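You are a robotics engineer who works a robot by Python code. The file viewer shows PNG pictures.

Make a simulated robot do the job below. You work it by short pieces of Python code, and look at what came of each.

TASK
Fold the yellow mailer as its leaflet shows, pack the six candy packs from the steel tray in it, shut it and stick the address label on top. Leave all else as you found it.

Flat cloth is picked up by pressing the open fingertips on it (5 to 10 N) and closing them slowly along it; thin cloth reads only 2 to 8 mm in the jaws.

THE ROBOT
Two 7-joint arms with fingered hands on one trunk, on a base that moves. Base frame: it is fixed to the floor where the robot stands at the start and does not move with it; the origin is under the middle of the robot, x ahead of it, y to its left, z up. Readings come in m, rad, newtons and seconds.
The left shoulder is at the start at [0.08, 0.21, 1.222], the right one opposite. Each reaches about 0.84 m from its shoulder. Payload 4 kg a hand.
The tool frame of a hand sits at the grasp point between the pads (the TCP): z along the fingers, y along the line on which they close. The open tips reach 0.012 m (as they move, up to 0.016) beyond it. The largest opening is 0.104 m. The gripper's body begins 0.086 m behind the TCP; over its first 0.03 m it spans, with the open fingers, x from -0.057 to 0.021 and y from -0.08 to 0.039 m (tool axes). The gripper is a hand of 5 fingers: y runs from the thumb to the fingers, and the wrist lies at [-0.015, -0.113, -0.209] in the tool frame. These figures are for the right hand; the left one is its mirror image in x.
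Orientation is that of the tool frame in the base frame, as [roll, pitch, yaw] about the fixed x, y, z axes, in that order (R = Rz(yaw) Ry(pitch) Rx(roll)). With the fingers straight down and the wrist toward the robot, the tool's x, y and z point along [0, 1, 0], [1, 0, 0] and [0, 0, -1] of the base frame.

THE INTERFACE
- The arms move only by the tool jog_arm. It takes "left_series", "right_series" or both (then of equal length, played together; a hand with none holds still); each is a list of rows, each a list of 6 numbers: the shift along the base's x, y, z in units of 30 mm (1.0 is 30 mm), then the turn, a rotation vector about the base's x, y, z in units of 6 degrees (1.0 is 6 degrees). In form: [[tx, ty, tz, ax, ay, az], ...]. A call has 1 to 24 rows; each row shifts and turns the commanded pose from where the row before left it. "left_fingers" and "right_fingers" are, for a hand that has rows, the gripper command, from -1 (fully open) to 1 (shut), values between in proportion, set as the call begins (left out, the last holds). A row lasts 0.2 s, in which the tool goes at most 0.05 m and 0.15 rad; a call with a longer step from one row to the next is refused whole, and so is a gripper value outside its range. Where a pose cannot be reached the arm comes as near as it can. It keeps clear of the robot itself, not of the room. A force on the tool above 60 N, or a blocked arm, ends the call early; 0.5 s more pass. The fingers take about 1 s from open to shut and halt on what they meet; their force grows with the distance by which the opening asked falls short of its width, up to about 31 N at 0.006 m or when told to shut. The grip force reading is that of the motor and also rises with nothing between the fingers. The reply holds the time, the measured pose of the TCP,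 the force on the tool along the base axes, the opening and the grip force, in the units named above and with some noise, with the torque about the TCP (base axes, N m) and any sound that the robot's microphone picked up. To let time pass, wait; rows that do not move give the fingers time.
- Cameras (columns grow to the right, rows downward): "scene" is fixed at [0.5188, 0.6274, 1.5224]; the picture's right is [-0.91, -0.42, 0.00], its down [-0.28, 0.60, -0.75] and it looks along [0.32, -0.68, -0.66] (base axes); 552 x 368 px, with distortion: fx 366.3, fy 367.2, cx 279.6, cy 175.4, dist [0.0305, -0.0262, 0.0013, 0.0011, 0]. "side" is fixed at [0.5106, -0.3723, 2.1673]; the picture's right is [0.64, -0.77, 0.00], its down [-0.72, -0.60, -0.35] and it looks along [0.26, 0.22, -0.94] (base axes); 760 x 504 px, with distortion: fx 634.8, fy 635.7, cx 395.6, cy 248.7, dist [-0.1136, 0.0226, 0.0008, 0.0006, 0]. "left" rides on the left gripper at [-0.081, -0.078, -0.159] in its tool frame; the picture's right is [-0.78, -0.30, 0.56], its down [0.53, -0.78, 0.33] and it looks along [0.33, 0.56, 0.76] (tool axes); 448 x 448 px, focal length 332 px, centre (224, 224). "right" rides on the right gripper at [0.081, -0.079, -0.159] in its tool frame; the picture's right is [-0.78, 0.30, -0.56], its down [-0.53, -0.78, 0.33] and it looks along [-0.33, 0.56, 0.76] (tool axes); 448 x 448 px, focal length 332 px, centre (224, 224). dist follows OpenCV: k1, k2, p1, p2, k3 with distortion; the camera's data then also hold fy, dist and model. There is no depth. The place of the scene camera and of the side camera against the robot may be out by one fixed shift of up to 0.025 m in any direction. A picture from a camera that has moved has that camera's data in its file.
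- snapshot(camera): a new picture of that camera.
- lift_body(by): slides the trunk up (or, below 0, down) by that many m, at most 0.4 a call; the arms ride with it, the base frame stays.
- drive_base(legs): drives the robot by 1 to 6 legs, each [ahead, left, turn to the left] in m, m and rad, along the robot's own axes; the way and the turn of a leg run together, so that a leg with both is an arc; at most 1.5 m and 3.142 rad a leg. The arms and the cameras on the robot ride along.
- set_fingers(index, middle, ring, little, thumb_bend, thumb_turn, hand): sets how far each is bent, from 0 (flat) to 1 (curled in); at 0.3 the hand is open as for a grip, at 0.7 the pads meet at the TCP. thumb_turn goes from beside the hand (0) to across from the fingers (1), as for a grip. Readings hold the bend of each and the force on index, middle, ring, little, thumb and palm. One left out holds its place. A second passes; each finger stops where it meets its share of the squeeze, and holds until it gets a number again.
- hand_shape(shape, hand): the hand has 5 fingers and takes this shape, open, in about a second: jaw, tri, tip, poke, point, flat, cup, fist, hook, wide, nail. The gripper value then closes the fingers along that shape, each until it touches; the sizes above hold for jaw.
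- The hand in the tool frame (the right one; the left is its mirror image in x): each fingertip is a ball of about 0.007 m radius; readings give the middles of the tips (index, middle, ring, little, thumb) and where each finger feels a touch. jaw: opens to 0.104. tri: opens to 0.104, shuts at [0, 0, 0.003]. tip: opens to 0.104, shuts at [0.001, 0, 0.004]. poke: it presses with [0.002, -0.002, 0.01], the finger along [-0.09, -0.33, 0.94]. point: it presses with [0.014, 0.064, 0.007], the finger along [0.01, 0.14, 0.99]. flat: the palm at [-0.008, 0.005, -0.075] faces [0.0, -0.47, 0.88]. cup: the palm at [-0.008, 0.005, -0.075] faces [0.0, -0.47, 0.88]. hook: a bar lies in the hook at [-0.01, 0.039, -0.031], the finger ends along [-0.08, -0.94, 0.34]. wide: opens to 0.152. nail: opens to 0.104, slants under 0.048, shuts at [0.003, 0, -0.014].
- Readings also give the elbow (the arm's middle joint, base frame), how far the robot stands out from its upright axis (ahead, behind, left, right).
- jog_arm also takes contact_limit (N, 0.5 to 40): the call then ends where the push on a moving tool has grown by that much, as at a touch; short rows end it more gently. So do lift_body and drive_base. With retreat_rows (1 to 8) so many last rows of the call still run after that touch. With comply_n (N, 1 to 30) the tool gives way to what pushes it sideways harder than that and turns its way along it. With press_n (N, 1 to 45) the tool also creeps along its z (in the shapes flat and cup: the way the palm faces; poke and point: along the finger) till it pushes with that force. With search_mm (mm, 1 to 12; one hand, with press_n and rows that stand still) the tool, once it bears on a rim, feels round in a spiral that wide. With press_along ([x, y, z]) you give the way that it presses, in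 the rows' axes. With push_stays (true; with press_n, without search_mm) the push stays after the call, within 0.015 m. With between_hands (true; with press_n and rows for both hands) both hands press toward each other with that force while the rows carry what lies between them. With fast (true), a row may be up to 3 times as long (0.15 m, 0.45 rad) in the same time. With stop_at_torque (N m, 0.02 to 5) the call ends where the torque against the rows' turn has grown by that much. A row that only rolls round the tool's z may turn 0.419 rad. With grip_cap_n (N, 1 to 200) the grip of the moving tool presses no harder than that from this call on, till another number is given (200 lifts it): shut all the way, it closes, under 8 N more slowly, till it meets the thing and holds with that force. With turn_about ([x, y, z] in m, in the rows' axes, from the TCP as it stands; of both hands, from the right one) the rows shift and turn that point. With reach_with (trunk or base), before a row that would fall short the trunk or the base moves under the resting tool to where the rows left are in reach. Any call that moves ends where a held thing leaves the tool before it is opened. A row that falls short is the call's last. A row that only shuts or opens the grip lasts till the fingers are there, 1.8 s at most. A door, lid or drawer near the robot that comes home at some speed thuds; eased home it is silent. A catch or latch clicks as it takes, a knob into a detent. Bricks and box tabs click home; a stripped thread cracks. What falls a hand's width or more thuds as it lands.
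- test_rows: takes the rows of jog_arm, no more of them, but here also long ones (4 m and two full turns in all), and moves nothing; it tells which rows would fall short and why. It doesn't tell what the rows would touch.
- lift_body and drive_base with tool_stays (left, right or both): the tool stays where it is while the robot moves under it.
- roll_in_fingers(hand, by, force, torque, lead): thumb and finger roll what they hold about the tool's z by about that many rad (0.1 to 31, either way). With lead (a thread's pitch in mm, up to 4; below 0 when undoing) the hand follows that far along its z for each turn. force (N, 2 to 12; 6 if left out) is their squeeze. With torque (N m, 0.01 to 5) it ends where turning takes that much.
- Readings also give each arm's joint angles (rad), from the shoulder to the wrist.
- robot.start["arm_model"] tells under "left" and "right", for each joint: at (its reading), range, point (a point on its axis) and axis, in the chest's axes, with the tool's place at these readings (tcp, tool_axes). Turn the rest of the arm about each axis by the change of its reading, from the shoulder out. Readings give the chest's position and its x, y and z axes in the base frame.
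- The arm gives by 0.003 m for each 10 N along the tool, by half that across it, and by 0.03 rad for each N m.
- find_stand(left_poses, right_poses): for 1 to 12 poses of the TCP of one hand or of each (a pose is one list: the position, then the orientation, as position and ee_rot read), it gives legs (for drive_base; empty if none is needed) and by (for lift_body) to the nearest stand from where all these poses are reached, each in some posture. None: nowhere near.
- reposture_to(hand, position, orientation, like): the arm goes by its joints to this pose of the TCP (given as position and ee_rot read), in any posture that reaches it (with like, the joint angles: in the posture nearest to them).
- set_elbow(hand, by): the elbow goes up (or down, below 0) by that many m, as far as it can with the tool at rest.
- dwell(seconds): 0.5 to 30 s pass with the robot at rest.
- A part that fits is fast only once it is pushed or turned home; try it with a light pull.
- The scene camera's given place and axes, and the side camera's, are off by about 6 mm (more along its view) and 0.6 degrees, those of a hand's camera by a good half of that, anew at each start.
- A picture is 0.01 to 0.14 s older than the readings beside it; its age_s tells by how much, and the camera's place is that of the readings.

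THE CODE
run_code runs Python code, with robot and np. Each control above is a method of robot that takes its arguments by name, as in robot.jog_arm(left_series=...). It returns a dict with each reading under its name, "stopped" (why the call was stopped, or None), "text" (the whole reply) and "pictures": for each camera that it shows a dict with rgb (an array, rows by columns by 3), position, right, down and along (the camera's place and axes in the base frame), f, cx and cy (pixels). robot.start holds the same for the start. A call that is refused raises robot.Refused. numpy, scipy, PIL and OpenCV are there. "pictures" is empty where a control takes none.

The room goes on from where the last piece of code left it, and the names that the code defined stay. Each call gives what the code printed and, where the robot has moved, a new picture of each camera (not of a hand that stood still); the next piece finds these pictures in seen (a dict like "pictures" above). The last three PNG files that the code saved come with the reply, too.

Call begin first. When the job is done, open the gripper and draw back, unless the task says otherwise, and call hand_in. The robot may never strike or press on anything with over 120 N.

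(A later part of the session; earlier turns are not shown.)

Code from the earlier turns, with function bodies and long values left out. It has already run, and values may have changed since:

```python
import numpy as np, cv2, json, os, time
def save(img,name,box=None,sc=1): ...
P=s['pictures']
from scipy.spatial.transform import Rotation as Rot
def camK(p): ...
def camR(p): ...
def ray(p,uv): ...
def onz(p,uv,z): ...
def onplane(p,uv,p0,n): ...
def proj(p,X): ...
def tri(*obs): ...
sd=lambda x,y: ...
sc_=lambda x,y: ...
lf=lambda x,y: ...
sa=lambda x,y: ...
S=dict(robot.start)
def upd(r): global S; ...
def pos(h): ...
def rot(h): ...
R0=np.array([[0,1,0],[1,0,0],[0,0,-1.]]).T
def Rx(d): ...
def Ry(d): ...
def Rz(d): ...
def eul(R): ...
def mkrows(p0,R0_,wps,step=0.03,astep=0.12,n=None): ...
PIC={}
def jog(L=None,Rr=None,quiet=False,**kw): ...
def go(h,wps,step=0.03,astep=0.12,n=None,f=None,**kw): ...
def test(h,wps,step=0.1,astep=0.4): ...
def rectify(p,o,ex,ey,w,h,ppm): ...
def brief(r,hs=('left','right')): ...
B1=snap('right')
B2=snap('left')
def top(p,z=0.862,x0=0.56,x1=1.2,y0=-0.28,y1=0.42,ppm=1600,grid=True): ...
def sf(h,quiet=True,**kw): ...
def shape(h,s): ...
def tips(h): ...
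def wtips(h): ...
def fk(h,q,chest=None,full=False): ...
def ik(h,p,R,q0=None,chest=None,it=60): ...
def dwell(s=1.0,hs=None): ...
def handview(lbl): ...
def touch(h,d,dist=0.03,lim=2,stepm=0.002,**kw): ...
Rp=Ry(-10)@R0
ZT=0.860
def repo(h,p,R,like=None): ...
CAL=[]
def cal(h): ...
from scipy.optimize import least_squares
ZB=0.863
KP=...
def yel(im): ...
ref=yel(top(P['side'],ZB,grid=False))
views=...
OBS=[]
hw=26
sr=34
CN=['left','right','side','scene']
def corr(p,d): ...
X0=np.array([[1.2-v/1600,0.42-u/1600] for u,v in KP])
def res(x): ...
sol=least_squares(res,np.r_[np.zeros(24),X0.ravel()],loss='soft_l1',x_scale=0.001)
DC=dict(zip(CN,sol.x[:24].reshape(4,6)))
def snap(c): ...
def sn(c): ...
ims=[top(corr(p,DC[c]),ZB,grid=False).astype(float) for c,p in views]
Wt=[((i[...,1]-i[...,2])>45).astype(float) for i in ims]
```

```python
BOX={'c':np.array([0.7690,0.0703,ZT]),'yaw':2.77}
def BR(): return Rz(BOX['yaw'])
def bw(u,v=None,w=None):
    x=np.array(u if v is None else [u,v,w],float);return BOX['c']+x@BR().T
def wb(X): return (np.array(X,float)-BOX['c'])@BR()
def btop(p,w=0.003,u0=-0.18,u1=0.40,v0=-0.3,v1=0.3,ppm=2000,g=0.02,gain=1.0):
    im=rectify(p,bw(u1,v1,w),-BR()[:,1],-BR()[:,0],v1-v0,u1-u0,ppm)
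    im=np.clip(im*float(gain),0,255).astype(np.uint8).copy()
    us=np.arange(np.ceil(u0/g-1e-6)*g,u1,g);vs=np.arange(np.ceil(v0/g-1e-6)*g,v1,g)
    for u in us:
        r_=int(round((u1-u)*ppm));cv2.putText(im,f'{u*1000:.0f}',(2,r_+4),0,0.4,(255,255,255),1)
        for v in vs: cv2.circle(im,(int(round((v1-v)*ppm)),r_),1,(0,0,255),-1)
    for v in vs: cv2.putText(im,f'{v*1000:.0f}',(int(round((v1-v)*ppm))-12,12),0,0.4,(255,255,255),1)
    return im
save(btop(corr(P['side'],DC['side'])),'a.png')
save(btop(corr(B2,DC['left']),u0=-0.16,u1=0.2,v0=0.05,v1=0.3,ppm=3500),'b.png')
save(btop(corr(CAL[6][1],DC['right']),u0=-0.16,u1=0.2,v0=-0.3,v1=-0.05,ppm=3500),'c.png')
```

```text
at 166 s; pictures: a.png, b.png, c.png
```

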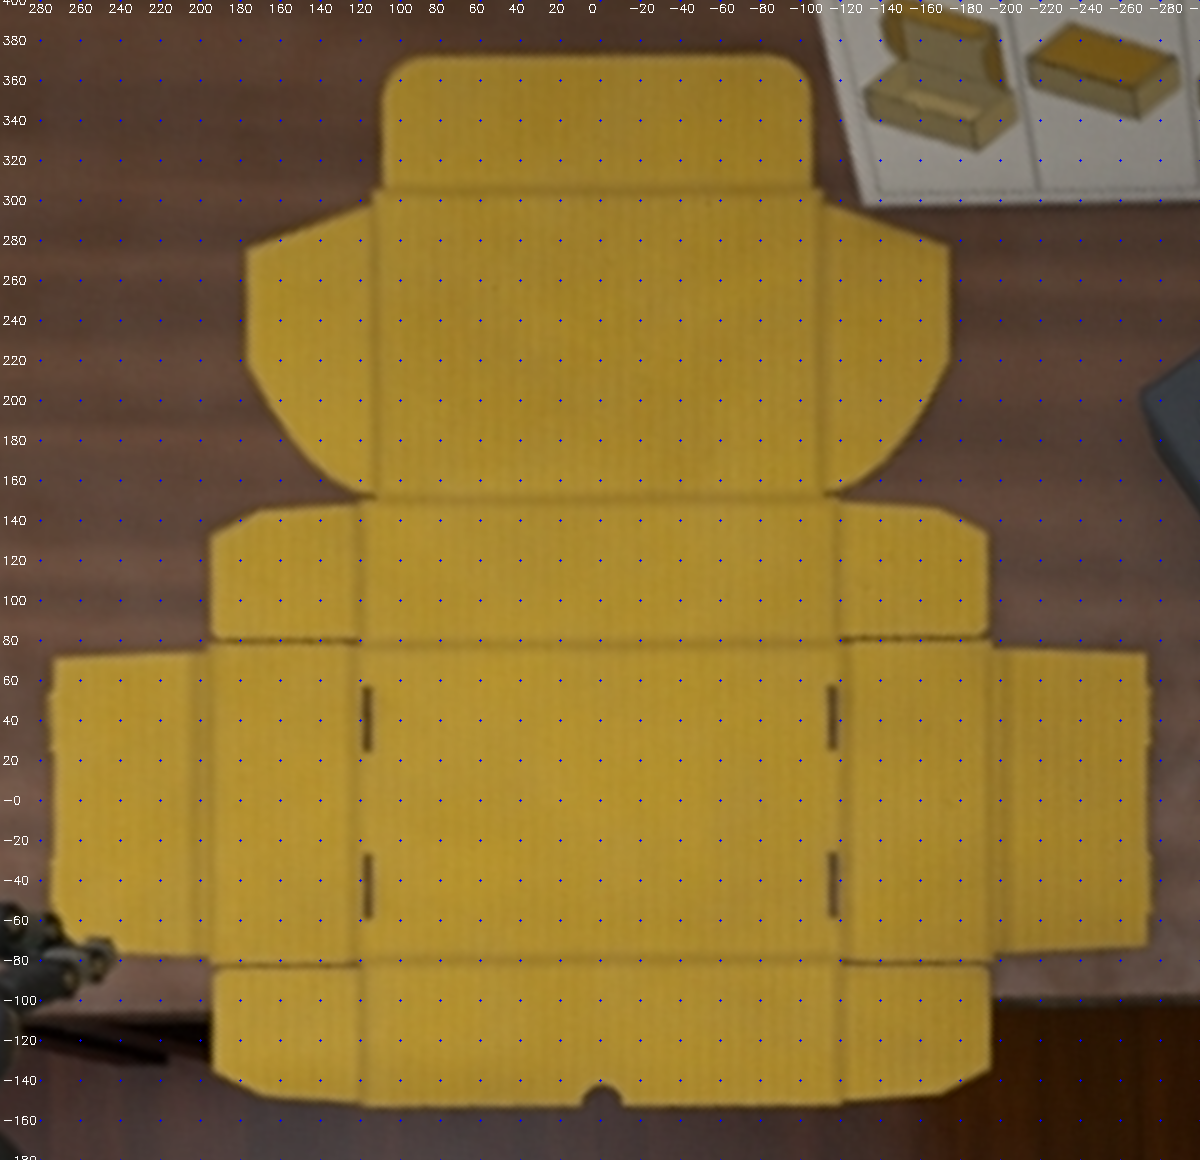

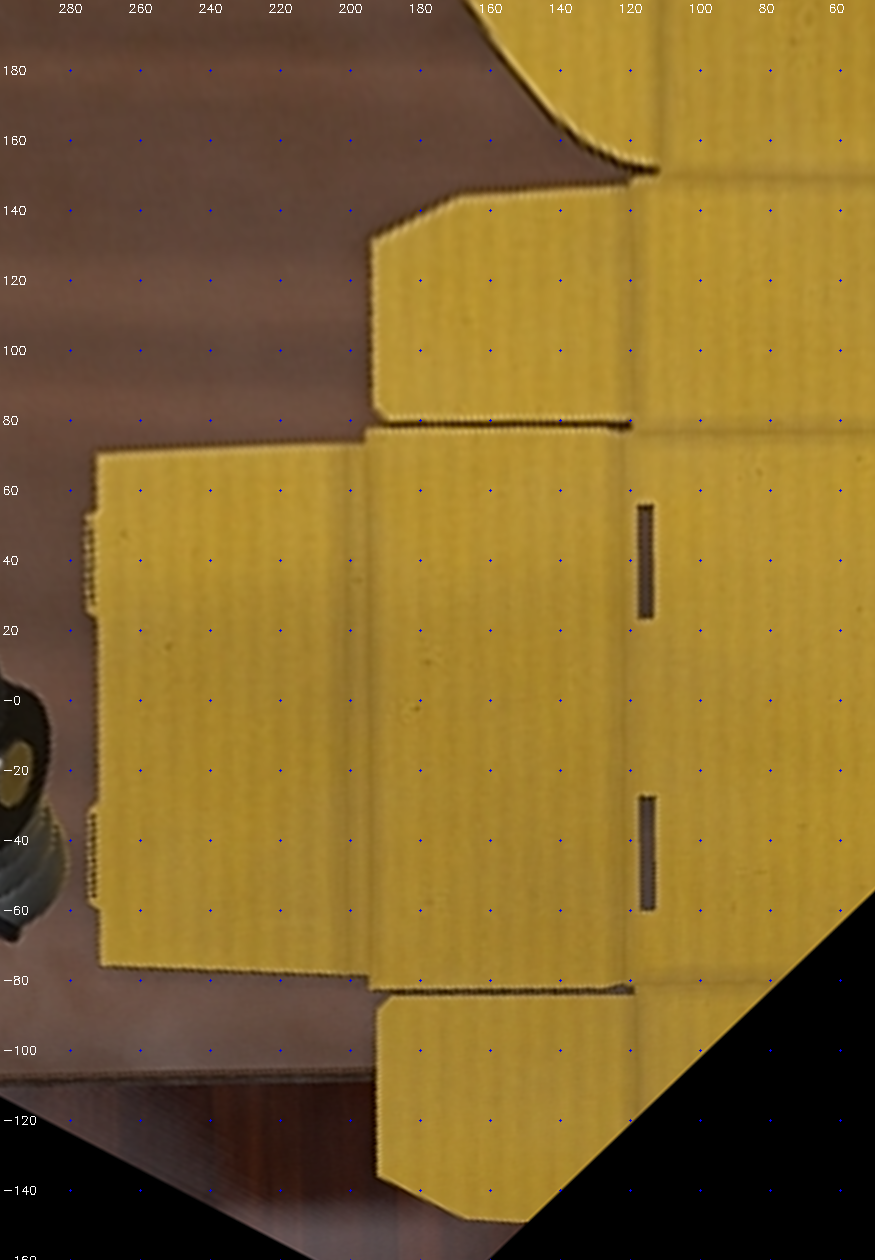

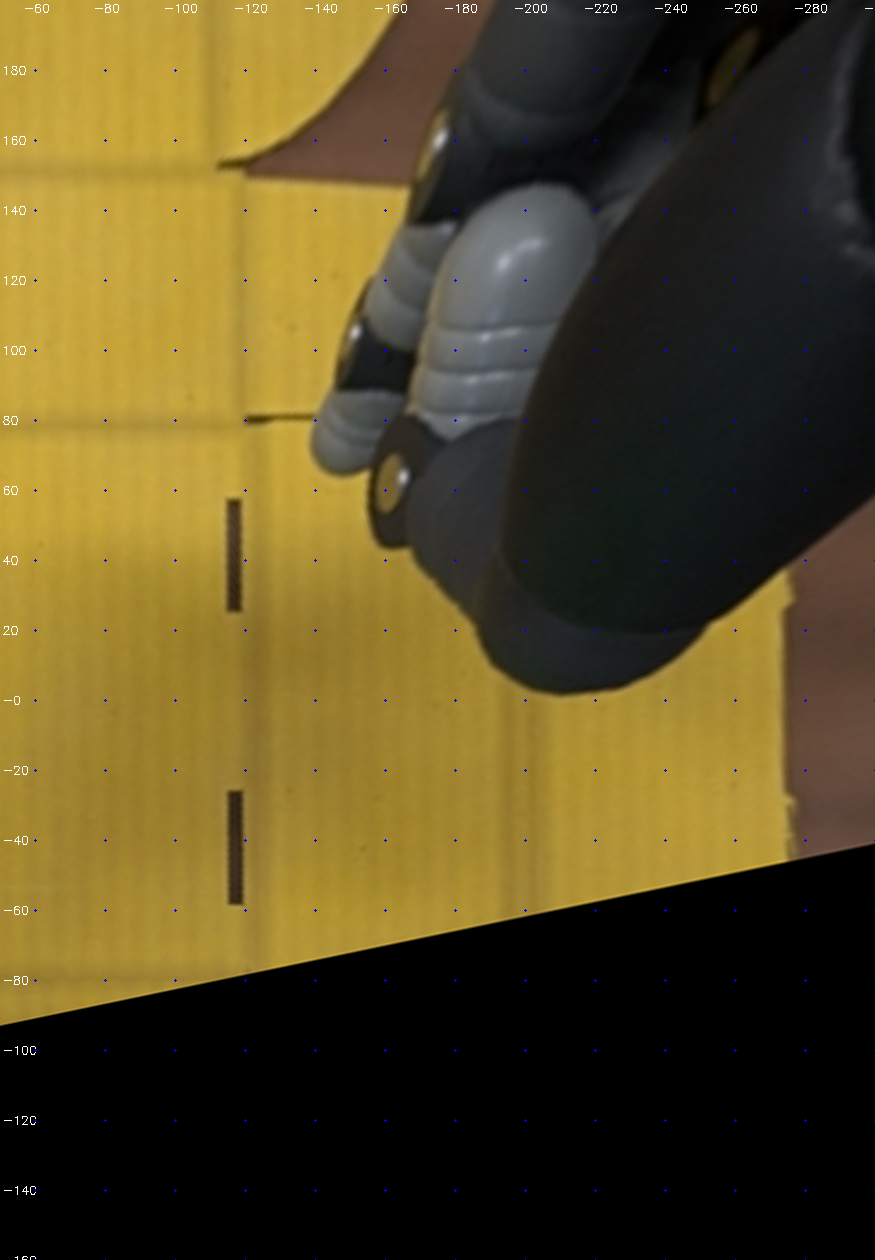

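```python
BOX['c']=bw(-0.0005,0,0)
HZ=0.0015
def _m(poly,s): return [(u,s*v) for u,v in poly]
PAN={'base':(None,None,None,[(-.0785,-.1225),(.0785,-.1225),(.0785,.1225),(-.0785,.1225)]),
 'front':('base',(-.0785,0),(-1,0),[(-.0785,-.119),(-.152,-.119),(-.152,-.01),(-.142,0),(-.152,.01),(-.152,.119),(-.0785,.119)]),
 'back':('base',(.0785,0),(1,0),[(.0785,-.119),(.1515,-.119),(.1515,.119),(.0785,.119)]),
 'lid':('back',(.1515,0),(1,0),[(.1515,-.1115),(.3055,-.1115),(.3055,.1115),(.1515,.1115)]),
 'tuck':('lid',(.3055,0),(1,0),[(.3055,-.107),(.352,-.107),(.366,-.101),(.3725,-.087),(.3725,.087),(.366,.101),(.352,.107),(.3055,.107)])}
for n,s in (('L',1),('R',-1)):
    ear=[(.082,.119),(.082,.194),(.134,.194),(.146,.17),(.1495,.119)]
    PAN['fe'+n]=('front',(0,s*.119),(0,s),_m([(-u,v) for u,v in ear],s))
    PAN['be'+n]=('back',(0,s*.119),(0,s),_m(ear,s))
    PAN['side'+n]=('base',(0,s*.1225),(0,s),_m([(-.08,.1225),(-.08,.196),(.08,.196),(.08,.1225)],s))
    PAN['sp'+n]=('side'+n,(0,s*.196),(0,s),_m([(-.0765,.196),(-.0765,.2025),(.0765,.2025),(.0765,.196)],s))
    PAN['in'+n]=('sp'+n,(0,s*.2025),(0,s),_m([(-.0765,.2025),(-.0735,.2725),(.0735,.2725),(.0765,.2025)],s))
    PAN['wing'+n]=('lid',(0,s*.1115),(0,s),_m([(.154,.1115),(.157,.127),(.168,.142),(.19,.158),(.22,.1755),(.277,.1755),(.299,.1115)],s))
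ANG={k:0. for k in PAN}
def ptf(name,A=None):
    A=ANG if A is None else A
    par,hp,out,_=PAN[name]
    if par is None: return BR(),BOX['c']
    R,t=ptf(par,A);ax=np.cross([out[0],out[1],0],[0,0,1.]);p=np.array([hp[0],hp[1],HZ])
    Ri=Rot.from_rotvec(ax*np.radians(A[name])).as_matrix()
    return R@Ri,R@(p-Ri@p)+t
def pp(name,u,v,w=HZ,**ov):
    R,t=ptf(name,{**ANG,**ov});return R@np.array([u,v,w])+t
def ppoly(name,A=None):
    R,t=ptf(name,A);return np.array([[u,v,HZ] for u,v in PAN[name][3]])@R.T+t
def overlay(p,sc=2.4,box=None,A=None,names=None,pts=None,gain=1.0):
    im=np.asarray(p['rgb']);x0,y0=0,0
    if box: x0,y0=box[:2];im=im[box[1]:box[3],box[0]:box[2]]
    im=cv2.resize(np.clip(im*float(gain),0,255).astype(np.uint8),None,fx=sc,fy=sc,interpolation=cv2.INTER_CUBIC)
    for n in (PAN if names is None else names):
        X=ppoly(n,A)
        for i in range(len(X)):
            seg=np.linspace(X[i],X[(i+1)%len(X)],6)
            if (((seg-p['position'])@p['along'])<0.03).any(): continue
            uv=(proj(p,seg)-[x0,y0]+0.5)*sc-0.5
            cv2.polylines(im,[np.round(uv*16).astype(np.int32)],False,(0,90,255),1,cv2.LINE_AA,4)
    if pts is not None:
        for uv in (proj(p,pts)-[x0,y0]+0.5)*sc-0.5: cv2.circle(im,tuple(int(x) for x in np.round(uv)),4,(255,0,0),1)
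    return im
# sphere model of a hand (tool frame of the right hand; mirrored for the left)
MCP=np.array([[0.013,0.027,-0.081],[-0.009,0.03,-0.083],[-0.029,0.026,-0.085],[-0.047,0.018,-0.088]])
def finger_pts(m,t,L=(0.047,0.026,0.017)):
    d=t-m;D=np.linalg.norm(d);best=None
    for a in np.linspace(0,1.9,96):
        e=np.array([L[0]+L[1]*np.cos(a)+L[2]*np.cos(1.7*a),L[1]*np.sin(a)+L[2]*np.sin(1.7*a)])
        if best is None or abs(np.linalg.norm(e)-D)<best[0]: best=(abs(np.linalg.norm(e)-D),a,e)
    _,a,e=best;e1=d/D;e2=np.cross([1.,0,0],e1);e2/=np.linalg.norm(e2);th=-np.arctan2(e[1],e[0])
    f=lambda x:np.cos(x)*e1+np.sin(x)*e2
    p1=m+L[0]*f(th);p2=p1+L[1]*f(th+a);return [m,p1,p2,t]
def spheres(h,T=None):
    T=(tips(h) if T is None else np.array(T)).copy()
    if h=='left': T[:,0]*=-1
    out=[]
    def cap(a,b,r1,r2,tag,n=4):
        for s in np.linspace(0,1,n): out.append((np.array(a)*(1-s)+np.array(b)*s,r1*(1-s)+r2*s,tag))
    for i,tag in enumerate(['index','middle','ring','little']):
        q=finger_pts(MCP[i],T[i]);cap(q[0],q[1],.011,.009,tag+'1',5);cap(q[1],q[2],.009,.008,tag+'2');cap(q[2],q[3],.008,.007,tag+'3',3)
        cap(MCP[i],[MCP[i][0]*.6-.006,-.045,-.118],.012,.018,'palm',6)
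    b=np.array([0.012,-0.027,-0.1]);t=T[4];d=t-b;D=np.linalg.norm(d);bul=np.sqrt(max(0.056**2-(D/2)**2,0))
    n=np.array([0.15,-1,0.]);n-=d*(n@d)/D**2
    n=np.array([0,-d[2],d[1]]);n/=np.linalg.norm(n)
    k1=b+d*0.35+n*bul*0.8;k2=b+d*0.75+n*bul*0.7
    cap(b,k1,.015,.013,'thumb1');cap(k1,k2,.011,.009,'thumb2');cap(k2,t,.009,.007,'thumb3')
    cap([-.015,-.066,-.147],[-.015,-.113,-.209],.036,.05,'wrist');cap([.088,-.09,-.174],[.02,-.1,-.19],.026,.015,'cam')
    C=np.array([o[0] for o in out])
    if h=='left': C[:,0]*=-1
    return C,np.array([o[1] for o in out]),[o[2] for o in out]
def pdist(name,X,A=None):
    R,t=ptf(name,A);Y=(X-t)@R;poly=np.array(PAN[name][3],np.float32)*1000
    d2=np.array([max(0,-cv2.pointPolygonTest(poly,(float(y[0]*1000),float(y[1]*1000)),True)) for y in Y])/1000
    return np.hypot(d2,Y[:,2]-HZ)-0.0015
def clear(h,p,R,T=None,A=None,thr=0.008,sp=None):
    C,r,tag=sp or spheres(h,T);X=p+C@R.T;out={}
    for n in PAN:
        d=pdist(n,X,A)-r;i=d.argmin()
        if d[i]<thr: out[n]=(tag[i],round(d[i]*1000))
    ed=0.6675-0.068*(X[:,1]-0.07)
    d=np.hypot(np.maximum(0,ed-X[:,0]),np.maximum(0,X[:,2]-ZT))-r;i=d.argmin()
    if d[i]<thr: out['table']=(tag[i],round(d[i]*1000))
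    return out
def HR(yaw,pitch,roll=0): return BR()@Rz(yaw)@Ry(pitch)@Rx(roll)@R0
def stick(h,b=0.0):
    sf(h,index=b,middle=1,ring=1,little=1);sf(h,thumb_bend=1,thumb_turn=1);dwell(1.5);print(h,S[h+'_bend'],tips(h).tolist())
save(overlay(sn('side'),3,(170,80,490,370)),'a.png')
r=upd(robot.drive_base(legs=[[-0.08,0.06,0.042]]));brief(r);print(S['robot x, y, heading'],S['chest position'])
stick('right')
```

```text
t=167.3 L p=[0.6807 0.5029 1.1006] F=[ 0.  -0.5  0.6] w=0.1037 g=0.0 ff=[0.1, 0.0, 0.0, 0.0, 0.0, 0.0] | R p=[ 0.6696 -0.2193  1.053 ] F=[-0.4  0.6  0.2] w=0.0001 g=0.0 ff=[0.1, 0.0, 0.0, 0.0, 0.0, 0.0] 
[0.1202, 0.0649, 0.042] [0.1265, 0.0609, 1.2243]
right [0.0, 1.0, 1.0, 1.0, 1.0, 0.93] [[0.0111, 0.0983, -0.0259], [-0.01, -0.0068, -0.0573], [-0.0255, -0.0089, -0.0628], [-0.0371, -0.0095, -0.0666], [0.0112, 0.0362, -0.0341]]
at 171 s; pictures: scene, right, left, side, a.png
```

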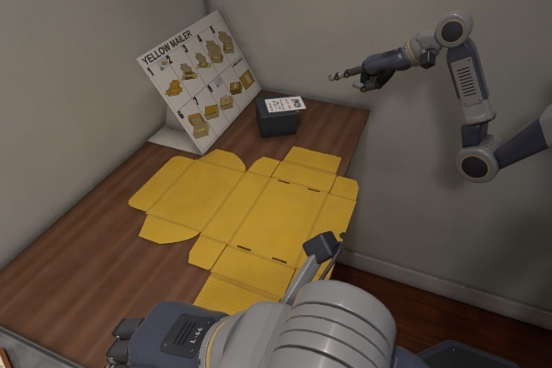

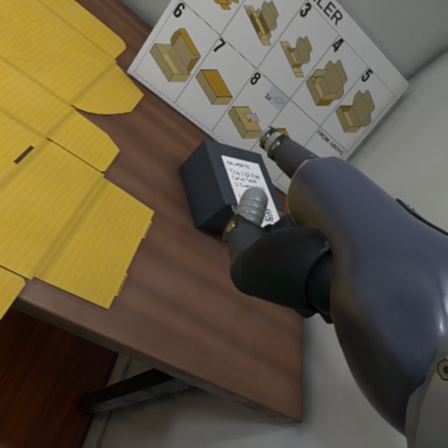

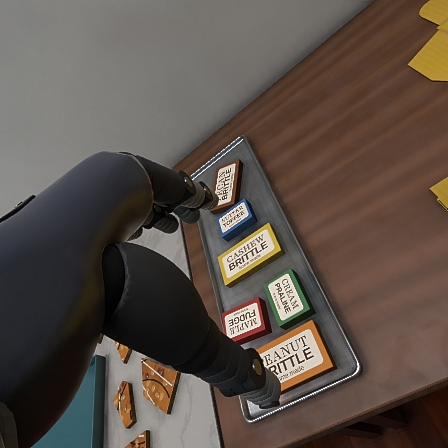

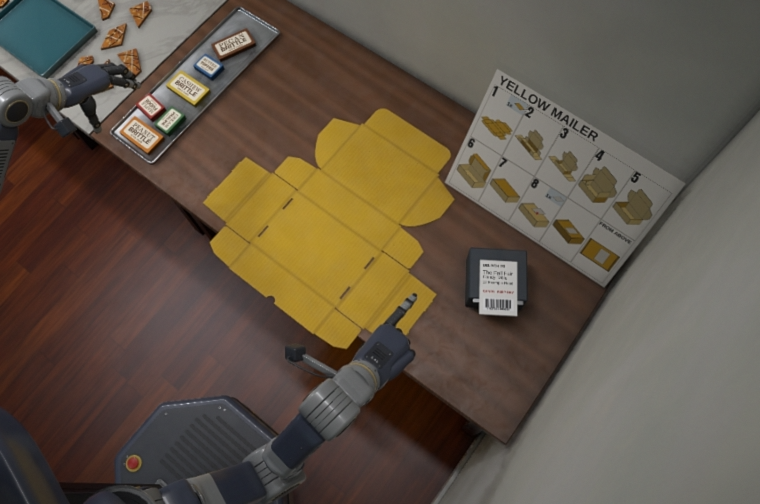

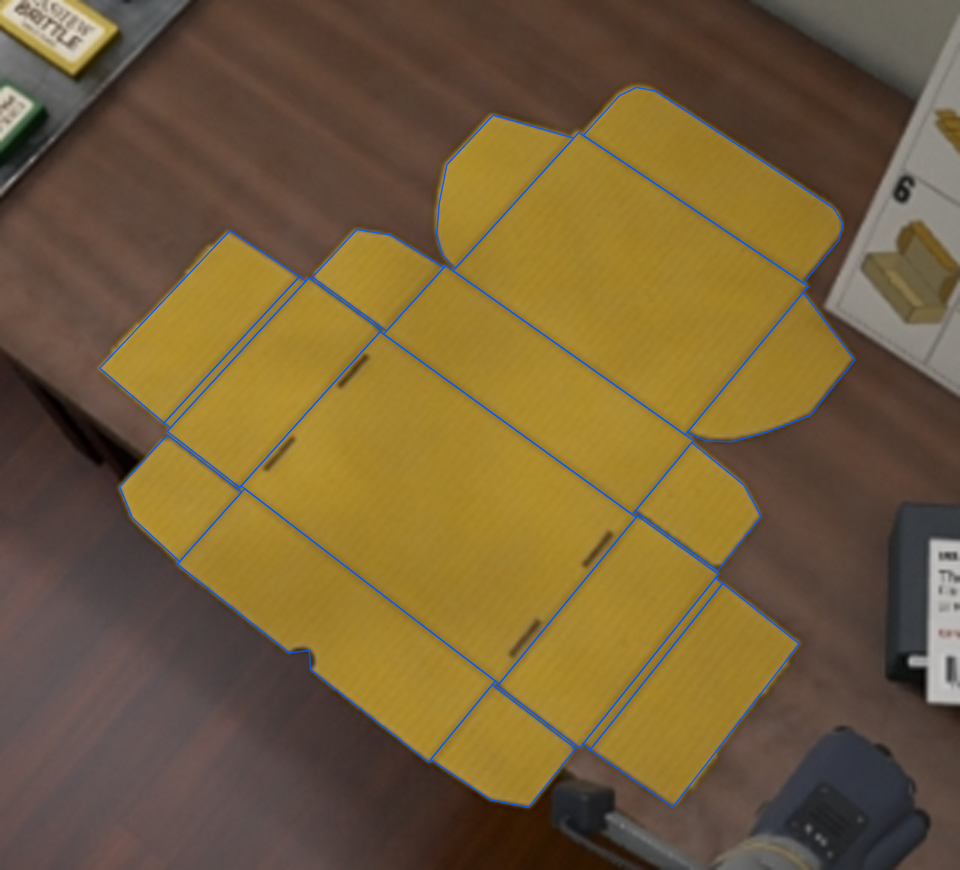

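```python
def tp(h,X,R,i=0,t=None): return (np.array(X)-R@(tips(h)[i] if t is None else np.array(t)),R)
def chk(h,wps,As=None,q=None,thr=0.008,T=None,chest=None):
    sp=spheres(h,T)
    for i,(p,R) in enumerate(wps):
        q,e,pts=ik(h,p,R,q,chest)
        print(i,np.round(p,3),'err%.3f'%e,np.round(q,2),'elb',np.round(pts[3],2),clear(h,p,R,A={**ANG,**(As[i] if As else {})},thr=thr,sp=sp))
def front_wp(th,r=0.055,v=-0.03):
    R=HR(10,np.interp(th,[20,90,135],[-20,0,5]))
    return tp('right',pp('front',-.0785-r,v,-0.007,front=th),R)
ths=[-12,0,20,45,70,90,110,135]
chk('right',[front_wp(t) for t in ths],[{'front':max(t,0)} for t in ths])
jog(L=[[0]*6]*6,left_fingers=0.3,quiet=True);dwell(1);print(tips('left'))
RLh=HR(-35,0)
chk('left',[(bw(0.04,0.055,0.015),RLh)],[{'front':135}],thr=0.03)
```

```text
0 [0.561 0.005 0.784] err0.000 [ 0.11 -0.3  -0.42  1.77 -0.31 -0.52  0.23] elb [ 0.11 -0.15  0.94] {'front': ('index2', 2)}
1 [0.558 0.005 0.795] err0.000 [ 0.11 -0.31 -0.42  1.82 -0.31 -0.55  0.22] elb [ 0.1  -0.15  0.94] {'front': ('index2', -6)}
2 [0.558 0.005 0.814] err0.000 [ 0.1  -0.3  -0.42  1.88 -0.3  -0.62  0.21] elb [ 0.1  -0.15  0.94] {'front': ('index2', 0)}
3 [0.561 0.004 0.847] err0.000 [ 0.09 -0.16 -0.46  1.97 -0.22 -0.97  0.19] elb [ 0.15 -0.15  0.93] {'front': ('index3', 0)}
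4 [0.574 0.003 0.875] err0.000 [ 0.09  0.06 -0.49  1.96 -0.13 -1.29  0.21] elb [ 0.21 -0.16  0.92] {'front': ('index3', 0)}
5 [0.59  0.004 0.891] err0.000 [ 0.08  0.24 -0.49  1.9  -0.03 -1.48  0.24] elb [ 0.27 -0.16  0.93] {'front': ('index3', 0)}
6 [0.608 0.004 0.894] err0.000 [ 0.07  0.34 -0.47  1.81  0.02 -1.53  0.25] elb [ 0.3  -0.16  0.94] {'front': ('index3', 0)}
7 [0.629 0.005 0.889] err0.000 [ 0.06  0.43 -0.46  1.69  0.07 -1.54  0.25] elb [ 0.32 -0.16  0.94] {'front': ('index3', 0)}
[[-0.006   0.0242  0.0043]
 [ 0.0104  0.0251  0.0037]
 [ 0.0267  0.0259 -0.0002]
 [ 0.0417  0.0273 -0.012 ]
 [ 0.0004 -0.0267  0.0031]]
0 [0.806 0.127 0.875] err0.000 [ 0.14  1.11 -1.04  0.73  0.99 -0.9  -0.17] elb [0.45 0.34 1.08] {'base': ('index3', 1), 'front': ('thumb2', 18), 'back': ('ring3', 5), 'table': ('index3', 4)}
at 175 s; pictures: scene, left, side
```

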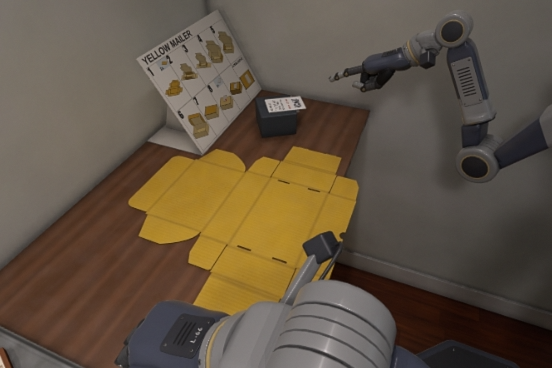

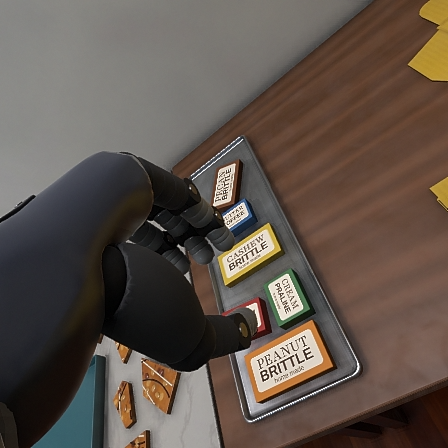

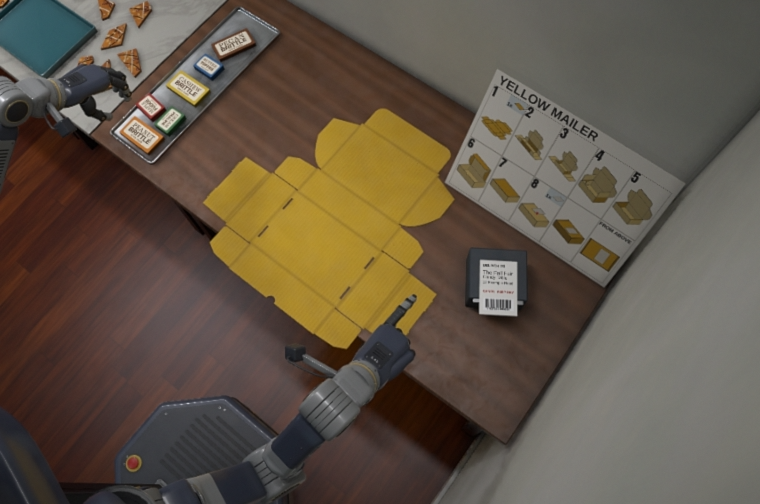

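```python
def press(h,N=10,**kw):
    a={'L':[[0]*6]*3} if h=='left' else {'Rr':[[0]*6]*3}
    return jog(**a,press_n=N,push_stays=True,**kw)
go('left',[(bw(0.025,0.06,0.12),RLh),(bw(0.025,0.06,0.025),RLh)])
touch('left',(0,0,-1),0.016,2,0.001)
press('left',12)
p0,Rr0=front_wp(-20)
go('right',[((0.5,-0.1,0.98),Rr0),(p0+[-0.05,0,0],Rr0),(p0,Rr0)])
dwell(1.5,['left','right'])
print(wb(wtips('right')[0]),wb(wtips('left')))
```

```text
t=179.4 L p=[0.7918 0.1314 0.8867] F=[-0.4  1.3 -0.5] w=0.0374 g=0.0 ff=[0.0, 0.0, 0.0, 0.0, 0.0, 0.1] 
t=182.6 L p=[0.7916 0.134  0.8742] F=[0.1 0.4 0. ] w=0.0374 g=0.1 ff=[0.2, 0.0, 0.0, 0.0, 0.0, 0.0] STOP: stopped in row 13 (left hand): the force on the tool changed by as much as was asked; the commanded pose now lies on the row's line, as far along as the tool got
   >> stopped in row 13 (left hand): the force on the tool changed by as much as was asked; the commanded pose now lies on the row's line, as far along as the tool got
t=183.6 L p=[0.7919 0.132  0.8747] F=[-0.8 -0.3 13.7] w=0.0365 g=0.1 ff=[0.3, 0.0, 0.1, 0.1, 13.2, 0.1] 
   >> left_mean force: [-0.69, 0.46, 9.46]
   >> left_still pressing with: 12
   >> left_touch: [-, -, -, -, [-0.0039, -0.03, 0.0119]]
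   >> right_mean force: [0.0, 0.17, -0.2]
t=186.2 R p=[ 0.502  -0.1014  0.9826] F=[-0.2  0.4  0.9] w=0.0453 g=0.1 ff=[0.1, 0.0, 0.1, 0.1, 0.0, 0.0] 
   >> left_still pressing with: 12
   >> left_touch: [[-0.0097, 0.0265, 0.0121], [0.0067, 0.0245, 0.0115], -, -, [-0.0041, -0.0296, 0.0118]]
   >> right hand out of reach, approached as far as the arm can: row 8 (row 8: the arm would meet the robot's body; short by 0.003 m and 0.0 rad)
t=187.7 L p=[0.7915 0.1329 0.8744] F=[-1.2 -0.1 11.9] w=0.0371 g=0.1 ff=[2.3, 0.0, 0.0, 0.1, 9.8, 0.1] | R p=[ 0.5018 -0.1014  0.9826] F=[-0.3  0.  -1.1] w=0.0453 g=0.0 ff=[0.1, 0.0, 0.1, 0.0, 0.0, 0.0] 
   >> left_mean force: [-0.45, -0.44, 11.94]
   >> left_still pressing with: 12
   >> left_touch: [[-0.009, 0.026, 0.0118], -, -, -, [-0.0045, -0.0291, 0.0124]]
   >> right_mean force: [-0.19, -0.03, 0.16]
[-0.1964 -0.1334  0.1782] [[0.0434 0.0431 0.0115]
 [0.0525 0.0555 0.0108]
 [0.0625 0.0684 0.0147]
 [0.0723 0.0799 0.0265]
 [0.0044 0.0771 0.0112]]
at 188 s; pictures: scene, right, left, side
```

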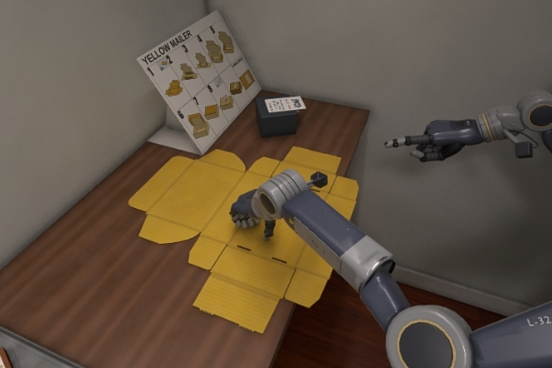

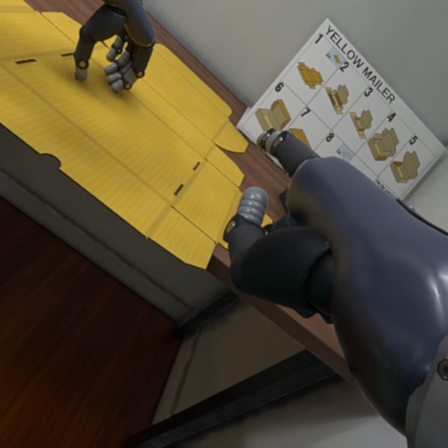

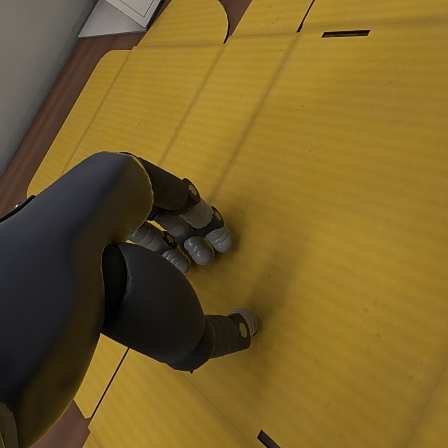

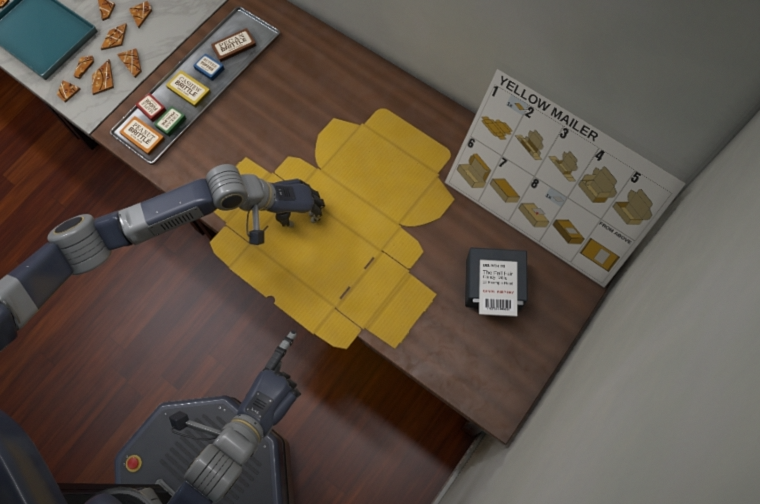

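```python
print(S['right_joint angles'],S['right_elbow'])
def front_wp(th,r=0.055,v=-0.03,yaw=35):
    R=HR(yaw,np.interp(th,[20,90,135],[-20,0,5]))
    return tp('right',pp('front',-.0785-r,v,-0.007,front=th),R)
for yaw in (25,35,45):
    p0,Rr0=front_wp(-22,yaw=yaw)
    print(yaw);test('right',[(p0+[-0.04,-0.04,0.1],Rr0),(p0+[-0.04,-0.04,0],Rr0),(p0,Rr0)]+[front_wp(t,yaw=yaw) for t in ths])
```

```text
[0.222, -0.291, -0.101, 2.517, 0.248, -1.274, -0.269] [0.1088, -0.1274, 0.9402]
25
every row is in reach
right fingertips at the last pose, as now bent (base frame): [[0.726, 0.04, 0.905], [0.648, -0.026, 0.946], [0.654, -0.04, 0.952], [0.659, -0.051, 0.956], [0.674, 0.011, 0.919]]
35
every row is in reach
right fingertips at the last pose, as now bent (base frame): [[0.726, 0.04, 0.905], [0.66, -0.039, 0.946], [0.668, -0.052, 0.952], [0.675, -0.062, 0.956], [0.68, 0.003, 0.919]]
45
every row is in reach
right fingertips at the last pose, as now bent (base frame): [[0.725, 0.04, 0.905], [0.675, -0.049, 0.946], [0.685, -0.06, 0.952], [0.693, -0.069, 0.956], [0.687, -0.005, 0.919]]
at 188 s; pictures: scene, side
```

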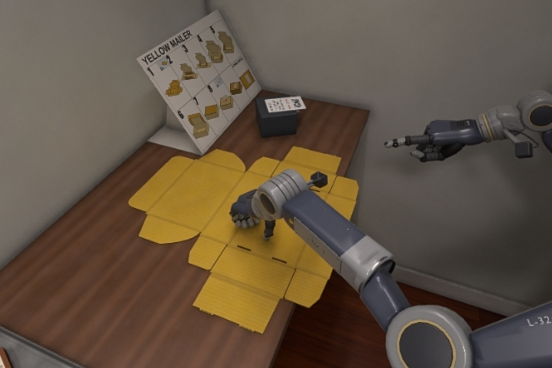

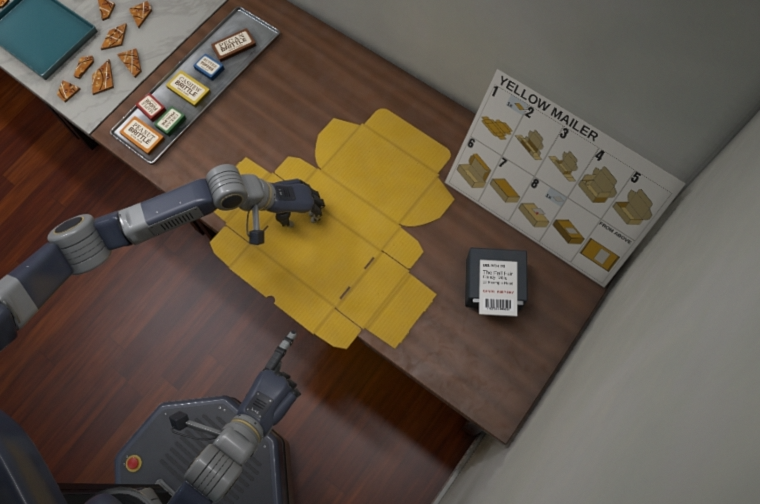

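```python
fw=lambda t,**k: front_wp(t,yaw=25,**k)
chk('right',[fw(t) for t in [-22]+ths],[{'front':max(t,0)} for t in [-22]+ths])
p0,Rr0=fw(-22)
def mf(h,s=1.5):
    dwell(s);return np.array(S[h+'_mean force'])
go('right',[(p0+[-0.04,-0.04,0.1],Rr0),(p0+[-0.04,-0.04,0],Rr0),(p0,Rr0)])
print('zero',mf('right'),wb(wtips('right')[0]))
for seq in ([-10,0,10],[20,30],[45]):
    go('right',[fw(t) for t in seq],step=0.006,quiet=True)
    print(seq[-1],mf('right'),S['right_finger forces'],S.get('right_touch'),S['left_mean force'],wb(wtips('right')[0]))
ANG['front']=45
save(overlay(snap('scene'),4,(170,120,390,350)),'a.png')
```

```text
0 [ 0.577 -0.014  0.777] err0.000 [ 0.06 -0.21 -0.15  1.71  0.5  -0.61 -0.65] elb [ 0.13 -0.15  0.93] {'front': ('index1', 0)}
1 [ 0.573 -0.014  0.786] err0.000 [ 0.06 -0.22 -0.15  1.75  0.48 -0.63 -0.63] elb [ 0.12 -0.15  0.93] {'front': ('index2', -4)}
2 [ 0.57  -0.014  0.797] err0.000 [ 0.06 -0.23 -0.15  1.79  0.46 -0.66 -0.6 ] elb [ 0.12 -0.15  0.94] {'front': ('index2', -8)}
3 [ 0.571 -0.014  0.816] err0.000 [ 0.07 -0.22 -0.16  1.85  0.42 -0.72 -0.56] elb [ 0.12 -0.15  0.93] {'front': ('index2', -6)}
4 [ 0.575 -0.017  0.849] err0.000 [ 0.08 -0.09 -0.21  1.93  0.27 -1.02 -0.36] elb [ 0.16 -0.15  0.93] {'front': ('index2', -1)}
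5 [ 0.588 -0.018  0.876] err0.000 [ 0.07  0.11 -0.24  1.92  0.21 -1.3  -0.24] elb [ 0.22 -0.15  0.92] {'front': ('index3', 0)}
6 [ 0.604 -0.019  0.892] err0.000 [ 0.05  0.28 -0.25  1.84  0.21 -1.48 -0.18] elb [ 0.27 -0.15  0.93] {'front': ('index3', 0)}
7 [ 0.623 -0.018  0.895] err0.000 [ 0.04  0.37 -0.25  1.75  0.22 -1.51 -0.17] elb [ 0.3  -0.15  0.94] {'front': ('index3', 0)}
8 [ 0.644 -0.017  0.89 ] err0.000 [ 0.03  0.46 -0.25  1.63  0.23 -1.52 -0.17] elb [ 0.33 -0.15  0.95] {'front': ('index3', 0)}
t=190.4 R p=[ 0.5799 -0.0133  0.7749] F=[-0.5 -0.1 -0.3] w=0.0453 g=0.0 ff=[0.0, 0.1, 0.1, 0.0, 0.0, 0.0] 
   >> left_still pressing with: 12
   >> left_touch: [-, -, -, -, [-0.0039, -0.0298, 0.0123]]
zero [ 0.02 -0.11  0.03] [-0.1244 -0.0299 -0.0287]
10 [-0.58 -0.32 -2.83] [3.1, 0.0, 0.1, 0.0, 0.0, 0.0] [[0.0101, 0.0835, -0.0459], None, None, None, None] [0.11, -0.76, 11.39] [-0.1357 -0.03   -0.0031]
30 [-1.52 -0.82 -4.  ] [2.8, 0.0, 0.0, 0.1, 0.0, 0.1] [[0.0183, 0.0978, -0.0286], None, None, None, None] [1.22, -0.57, 12.04] [-0.1337 -0.0204  0.0255]
45 [-2.43  0.35 -3.13] [4.2, 0.0, 0.0, 0.0, 0.0, 0.0] [[0.0115, 0.1022, -0.0252], None, None, None, None] [2.53, -1.84, 11.42] [-0.1214 -0.0336  0.0342]
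at 202 s; pictures: scene, right, left, side, a.png
```

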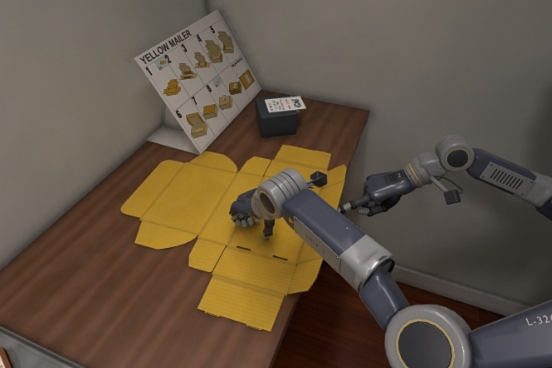

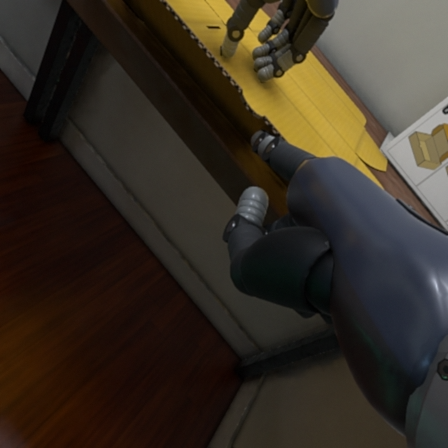

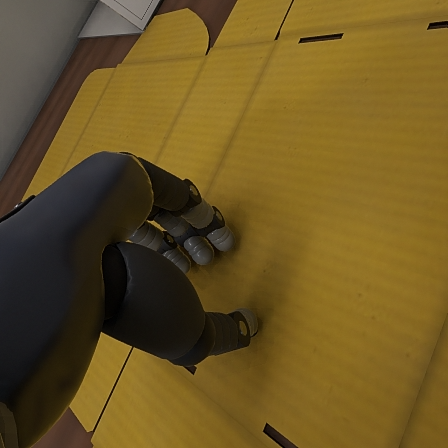

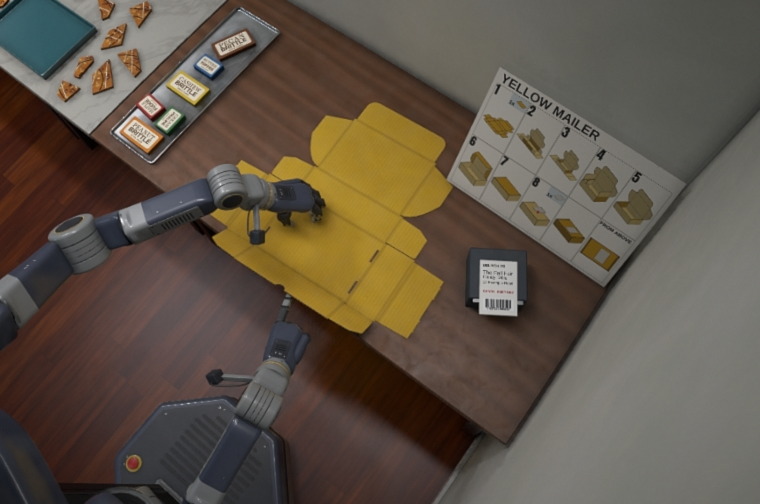

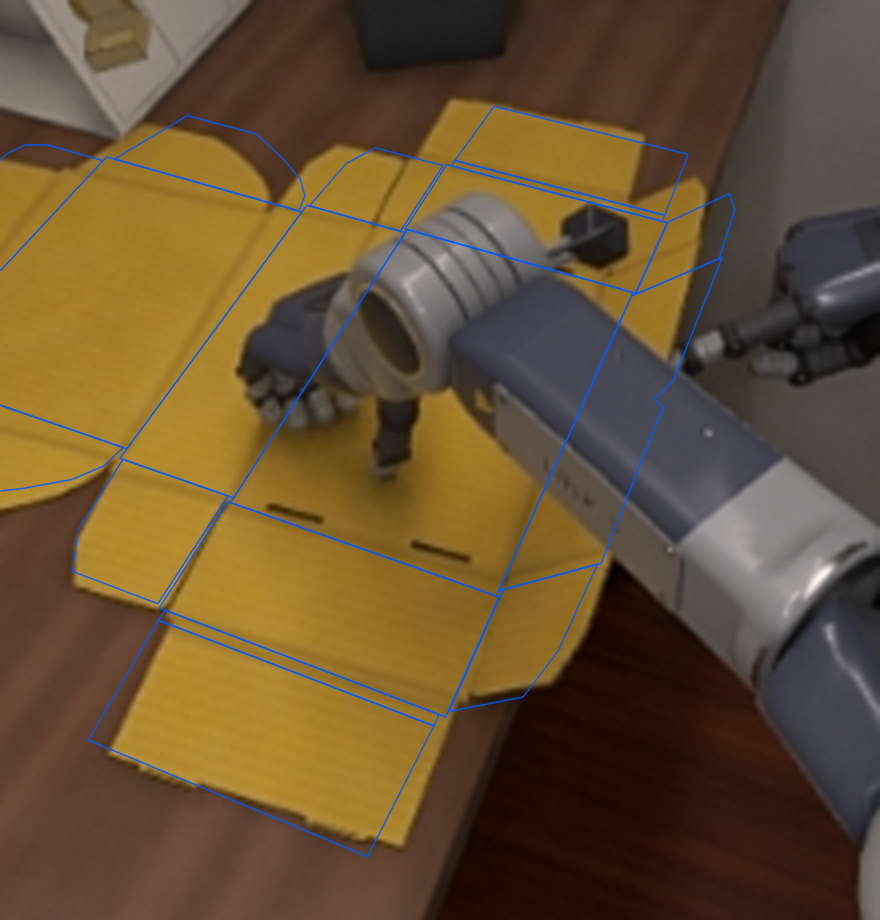

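```python
BOX['tilt']=[0.,0.]
def BRf(): return Rz(BOX['yaw'])@Ry(BOX['tilt'][1])@Rx(BOX['tilt'][0])
def _rv(ax,a):
    K=np.array([[0,-ax[2],ax[1]],[ax[2],0,-ax[0]],[-ax[1],ax[0],0]]);return np.eye(3)+np.sin(a)*K+(1-np.cos(a))*K@K
def Rx(d): return _rv((1,0,0),np.radians(d))
def Ry(d): return _rv((0,1,0),np.radians(d))
def Rz(d): return _rv((0,0,1),np.radians(d))
def alltf(A=None):
    A=ANG if A is None else A;out={}
    for n,(par,hp,o,_) in PAN.items():
        if par is None: out[n]=(BRf(),BOX['c']);continue
        R,t=out[par];p=np.array([hp[0],hp[1],HZ]);Ri=_rv((o[1],-o[0],0),np.radians(A[n]));out[n]=(R@Ri,R@(p-Ri@p)+t)
    return out
def ptf(name,A=None): return alltf(A)[name]
def fproj(p,X):
    Xc=(X-p['position'])@camR(p);K,d=camK(p);z=np.maximum(Xc[:,2],0.02)
    x=Xc[:,0]/z;y=Xc[:,1]/z;r2=x*x+y*y;k=1+d[0]*r2+d[1]*r2*r2
    return np.c_[K[0,0]*(x*k+2*d[2]*x*y+d[3]*(r2+2*x*x))+K[0,2],K[1,1]*(y*k+d[2]*(r2+2*y*y)+2*d[3]*x*y)+K[1,2]]
def isyel(c):
    c=c.astype(np.float32);return (c[...,1]-c[...,2]>0.36*c[...,1]+3)&(c[...,1]>0.62*c[...,0])&(c[...,1]<1.0*c[...,0])
def isbrown(c):
    c=c.astype(np.float32);return (c[...,0]>1.15*c[...,1])&~isyel(c)
EDG=[]
for n,(par,hp,o,poly) in PAN.items():
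    for i in range(len(poly)):
        a=np.array(poly[i]);b=np.array(poly[(i+1)%len(poly)]);L=np.linalg.norm(b-a)
        if L<0.015 or n=='base' or n.startswith('sp'): continue
        hinge=abs((a-hp)@np.array(o))<1e-4 and abs((b-hp)@np.array(o))<1e-4
        child=[m for m,(pr,h2,o2,_) in PAN.items() if pr==n and abs((a-h2)@np.array(o2))<1e-4 and abs((b-h2)@np.array(o2))<1e-4]
        if child and not child[0].startswith('sp'): continue
        k=max(2,int(L/0.008))
        for s in (np.arange(k)+.5)/k: EDG.append((n,np.r_[a+(b-a)*s,HZ],np.r_[(b-a)/L,0],hinge))
for s in (1,-1):
    for u in np.r_[np.linspace(.029,.054,4),-np.linspace(.029,.054,4)]: EDG.append(('base',np.array([u,s*.116,0.002]),np.array([1.,0,0]),'slot'))
EN=np.array([e[0] for e in EDG]);EP=np.array([e[1] for e in EDG]);ET=np.array([e[2] for e in EDG]);EH=np.array([str(e[3]) for e in EDG])
def epts():
    T=alltf();X=np.zeros_like(EP);D=X.copy()
    for n,(R,t) in T.items():
        m=EN==n;X[m]=EP[m]@R.T+t;D[m]=ET[m]@R.T
    return X,D,T
from matplotlib.path import Path as MPath
```

```text
Traceback (most recent call last):
  File "code21", line 42, in <module>
    from matplotlib.path import Path as MPath
ModuleNotFoundError: No module named 'matplotlib'
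at 202 s; pictures: none, as the robot has not moved
```

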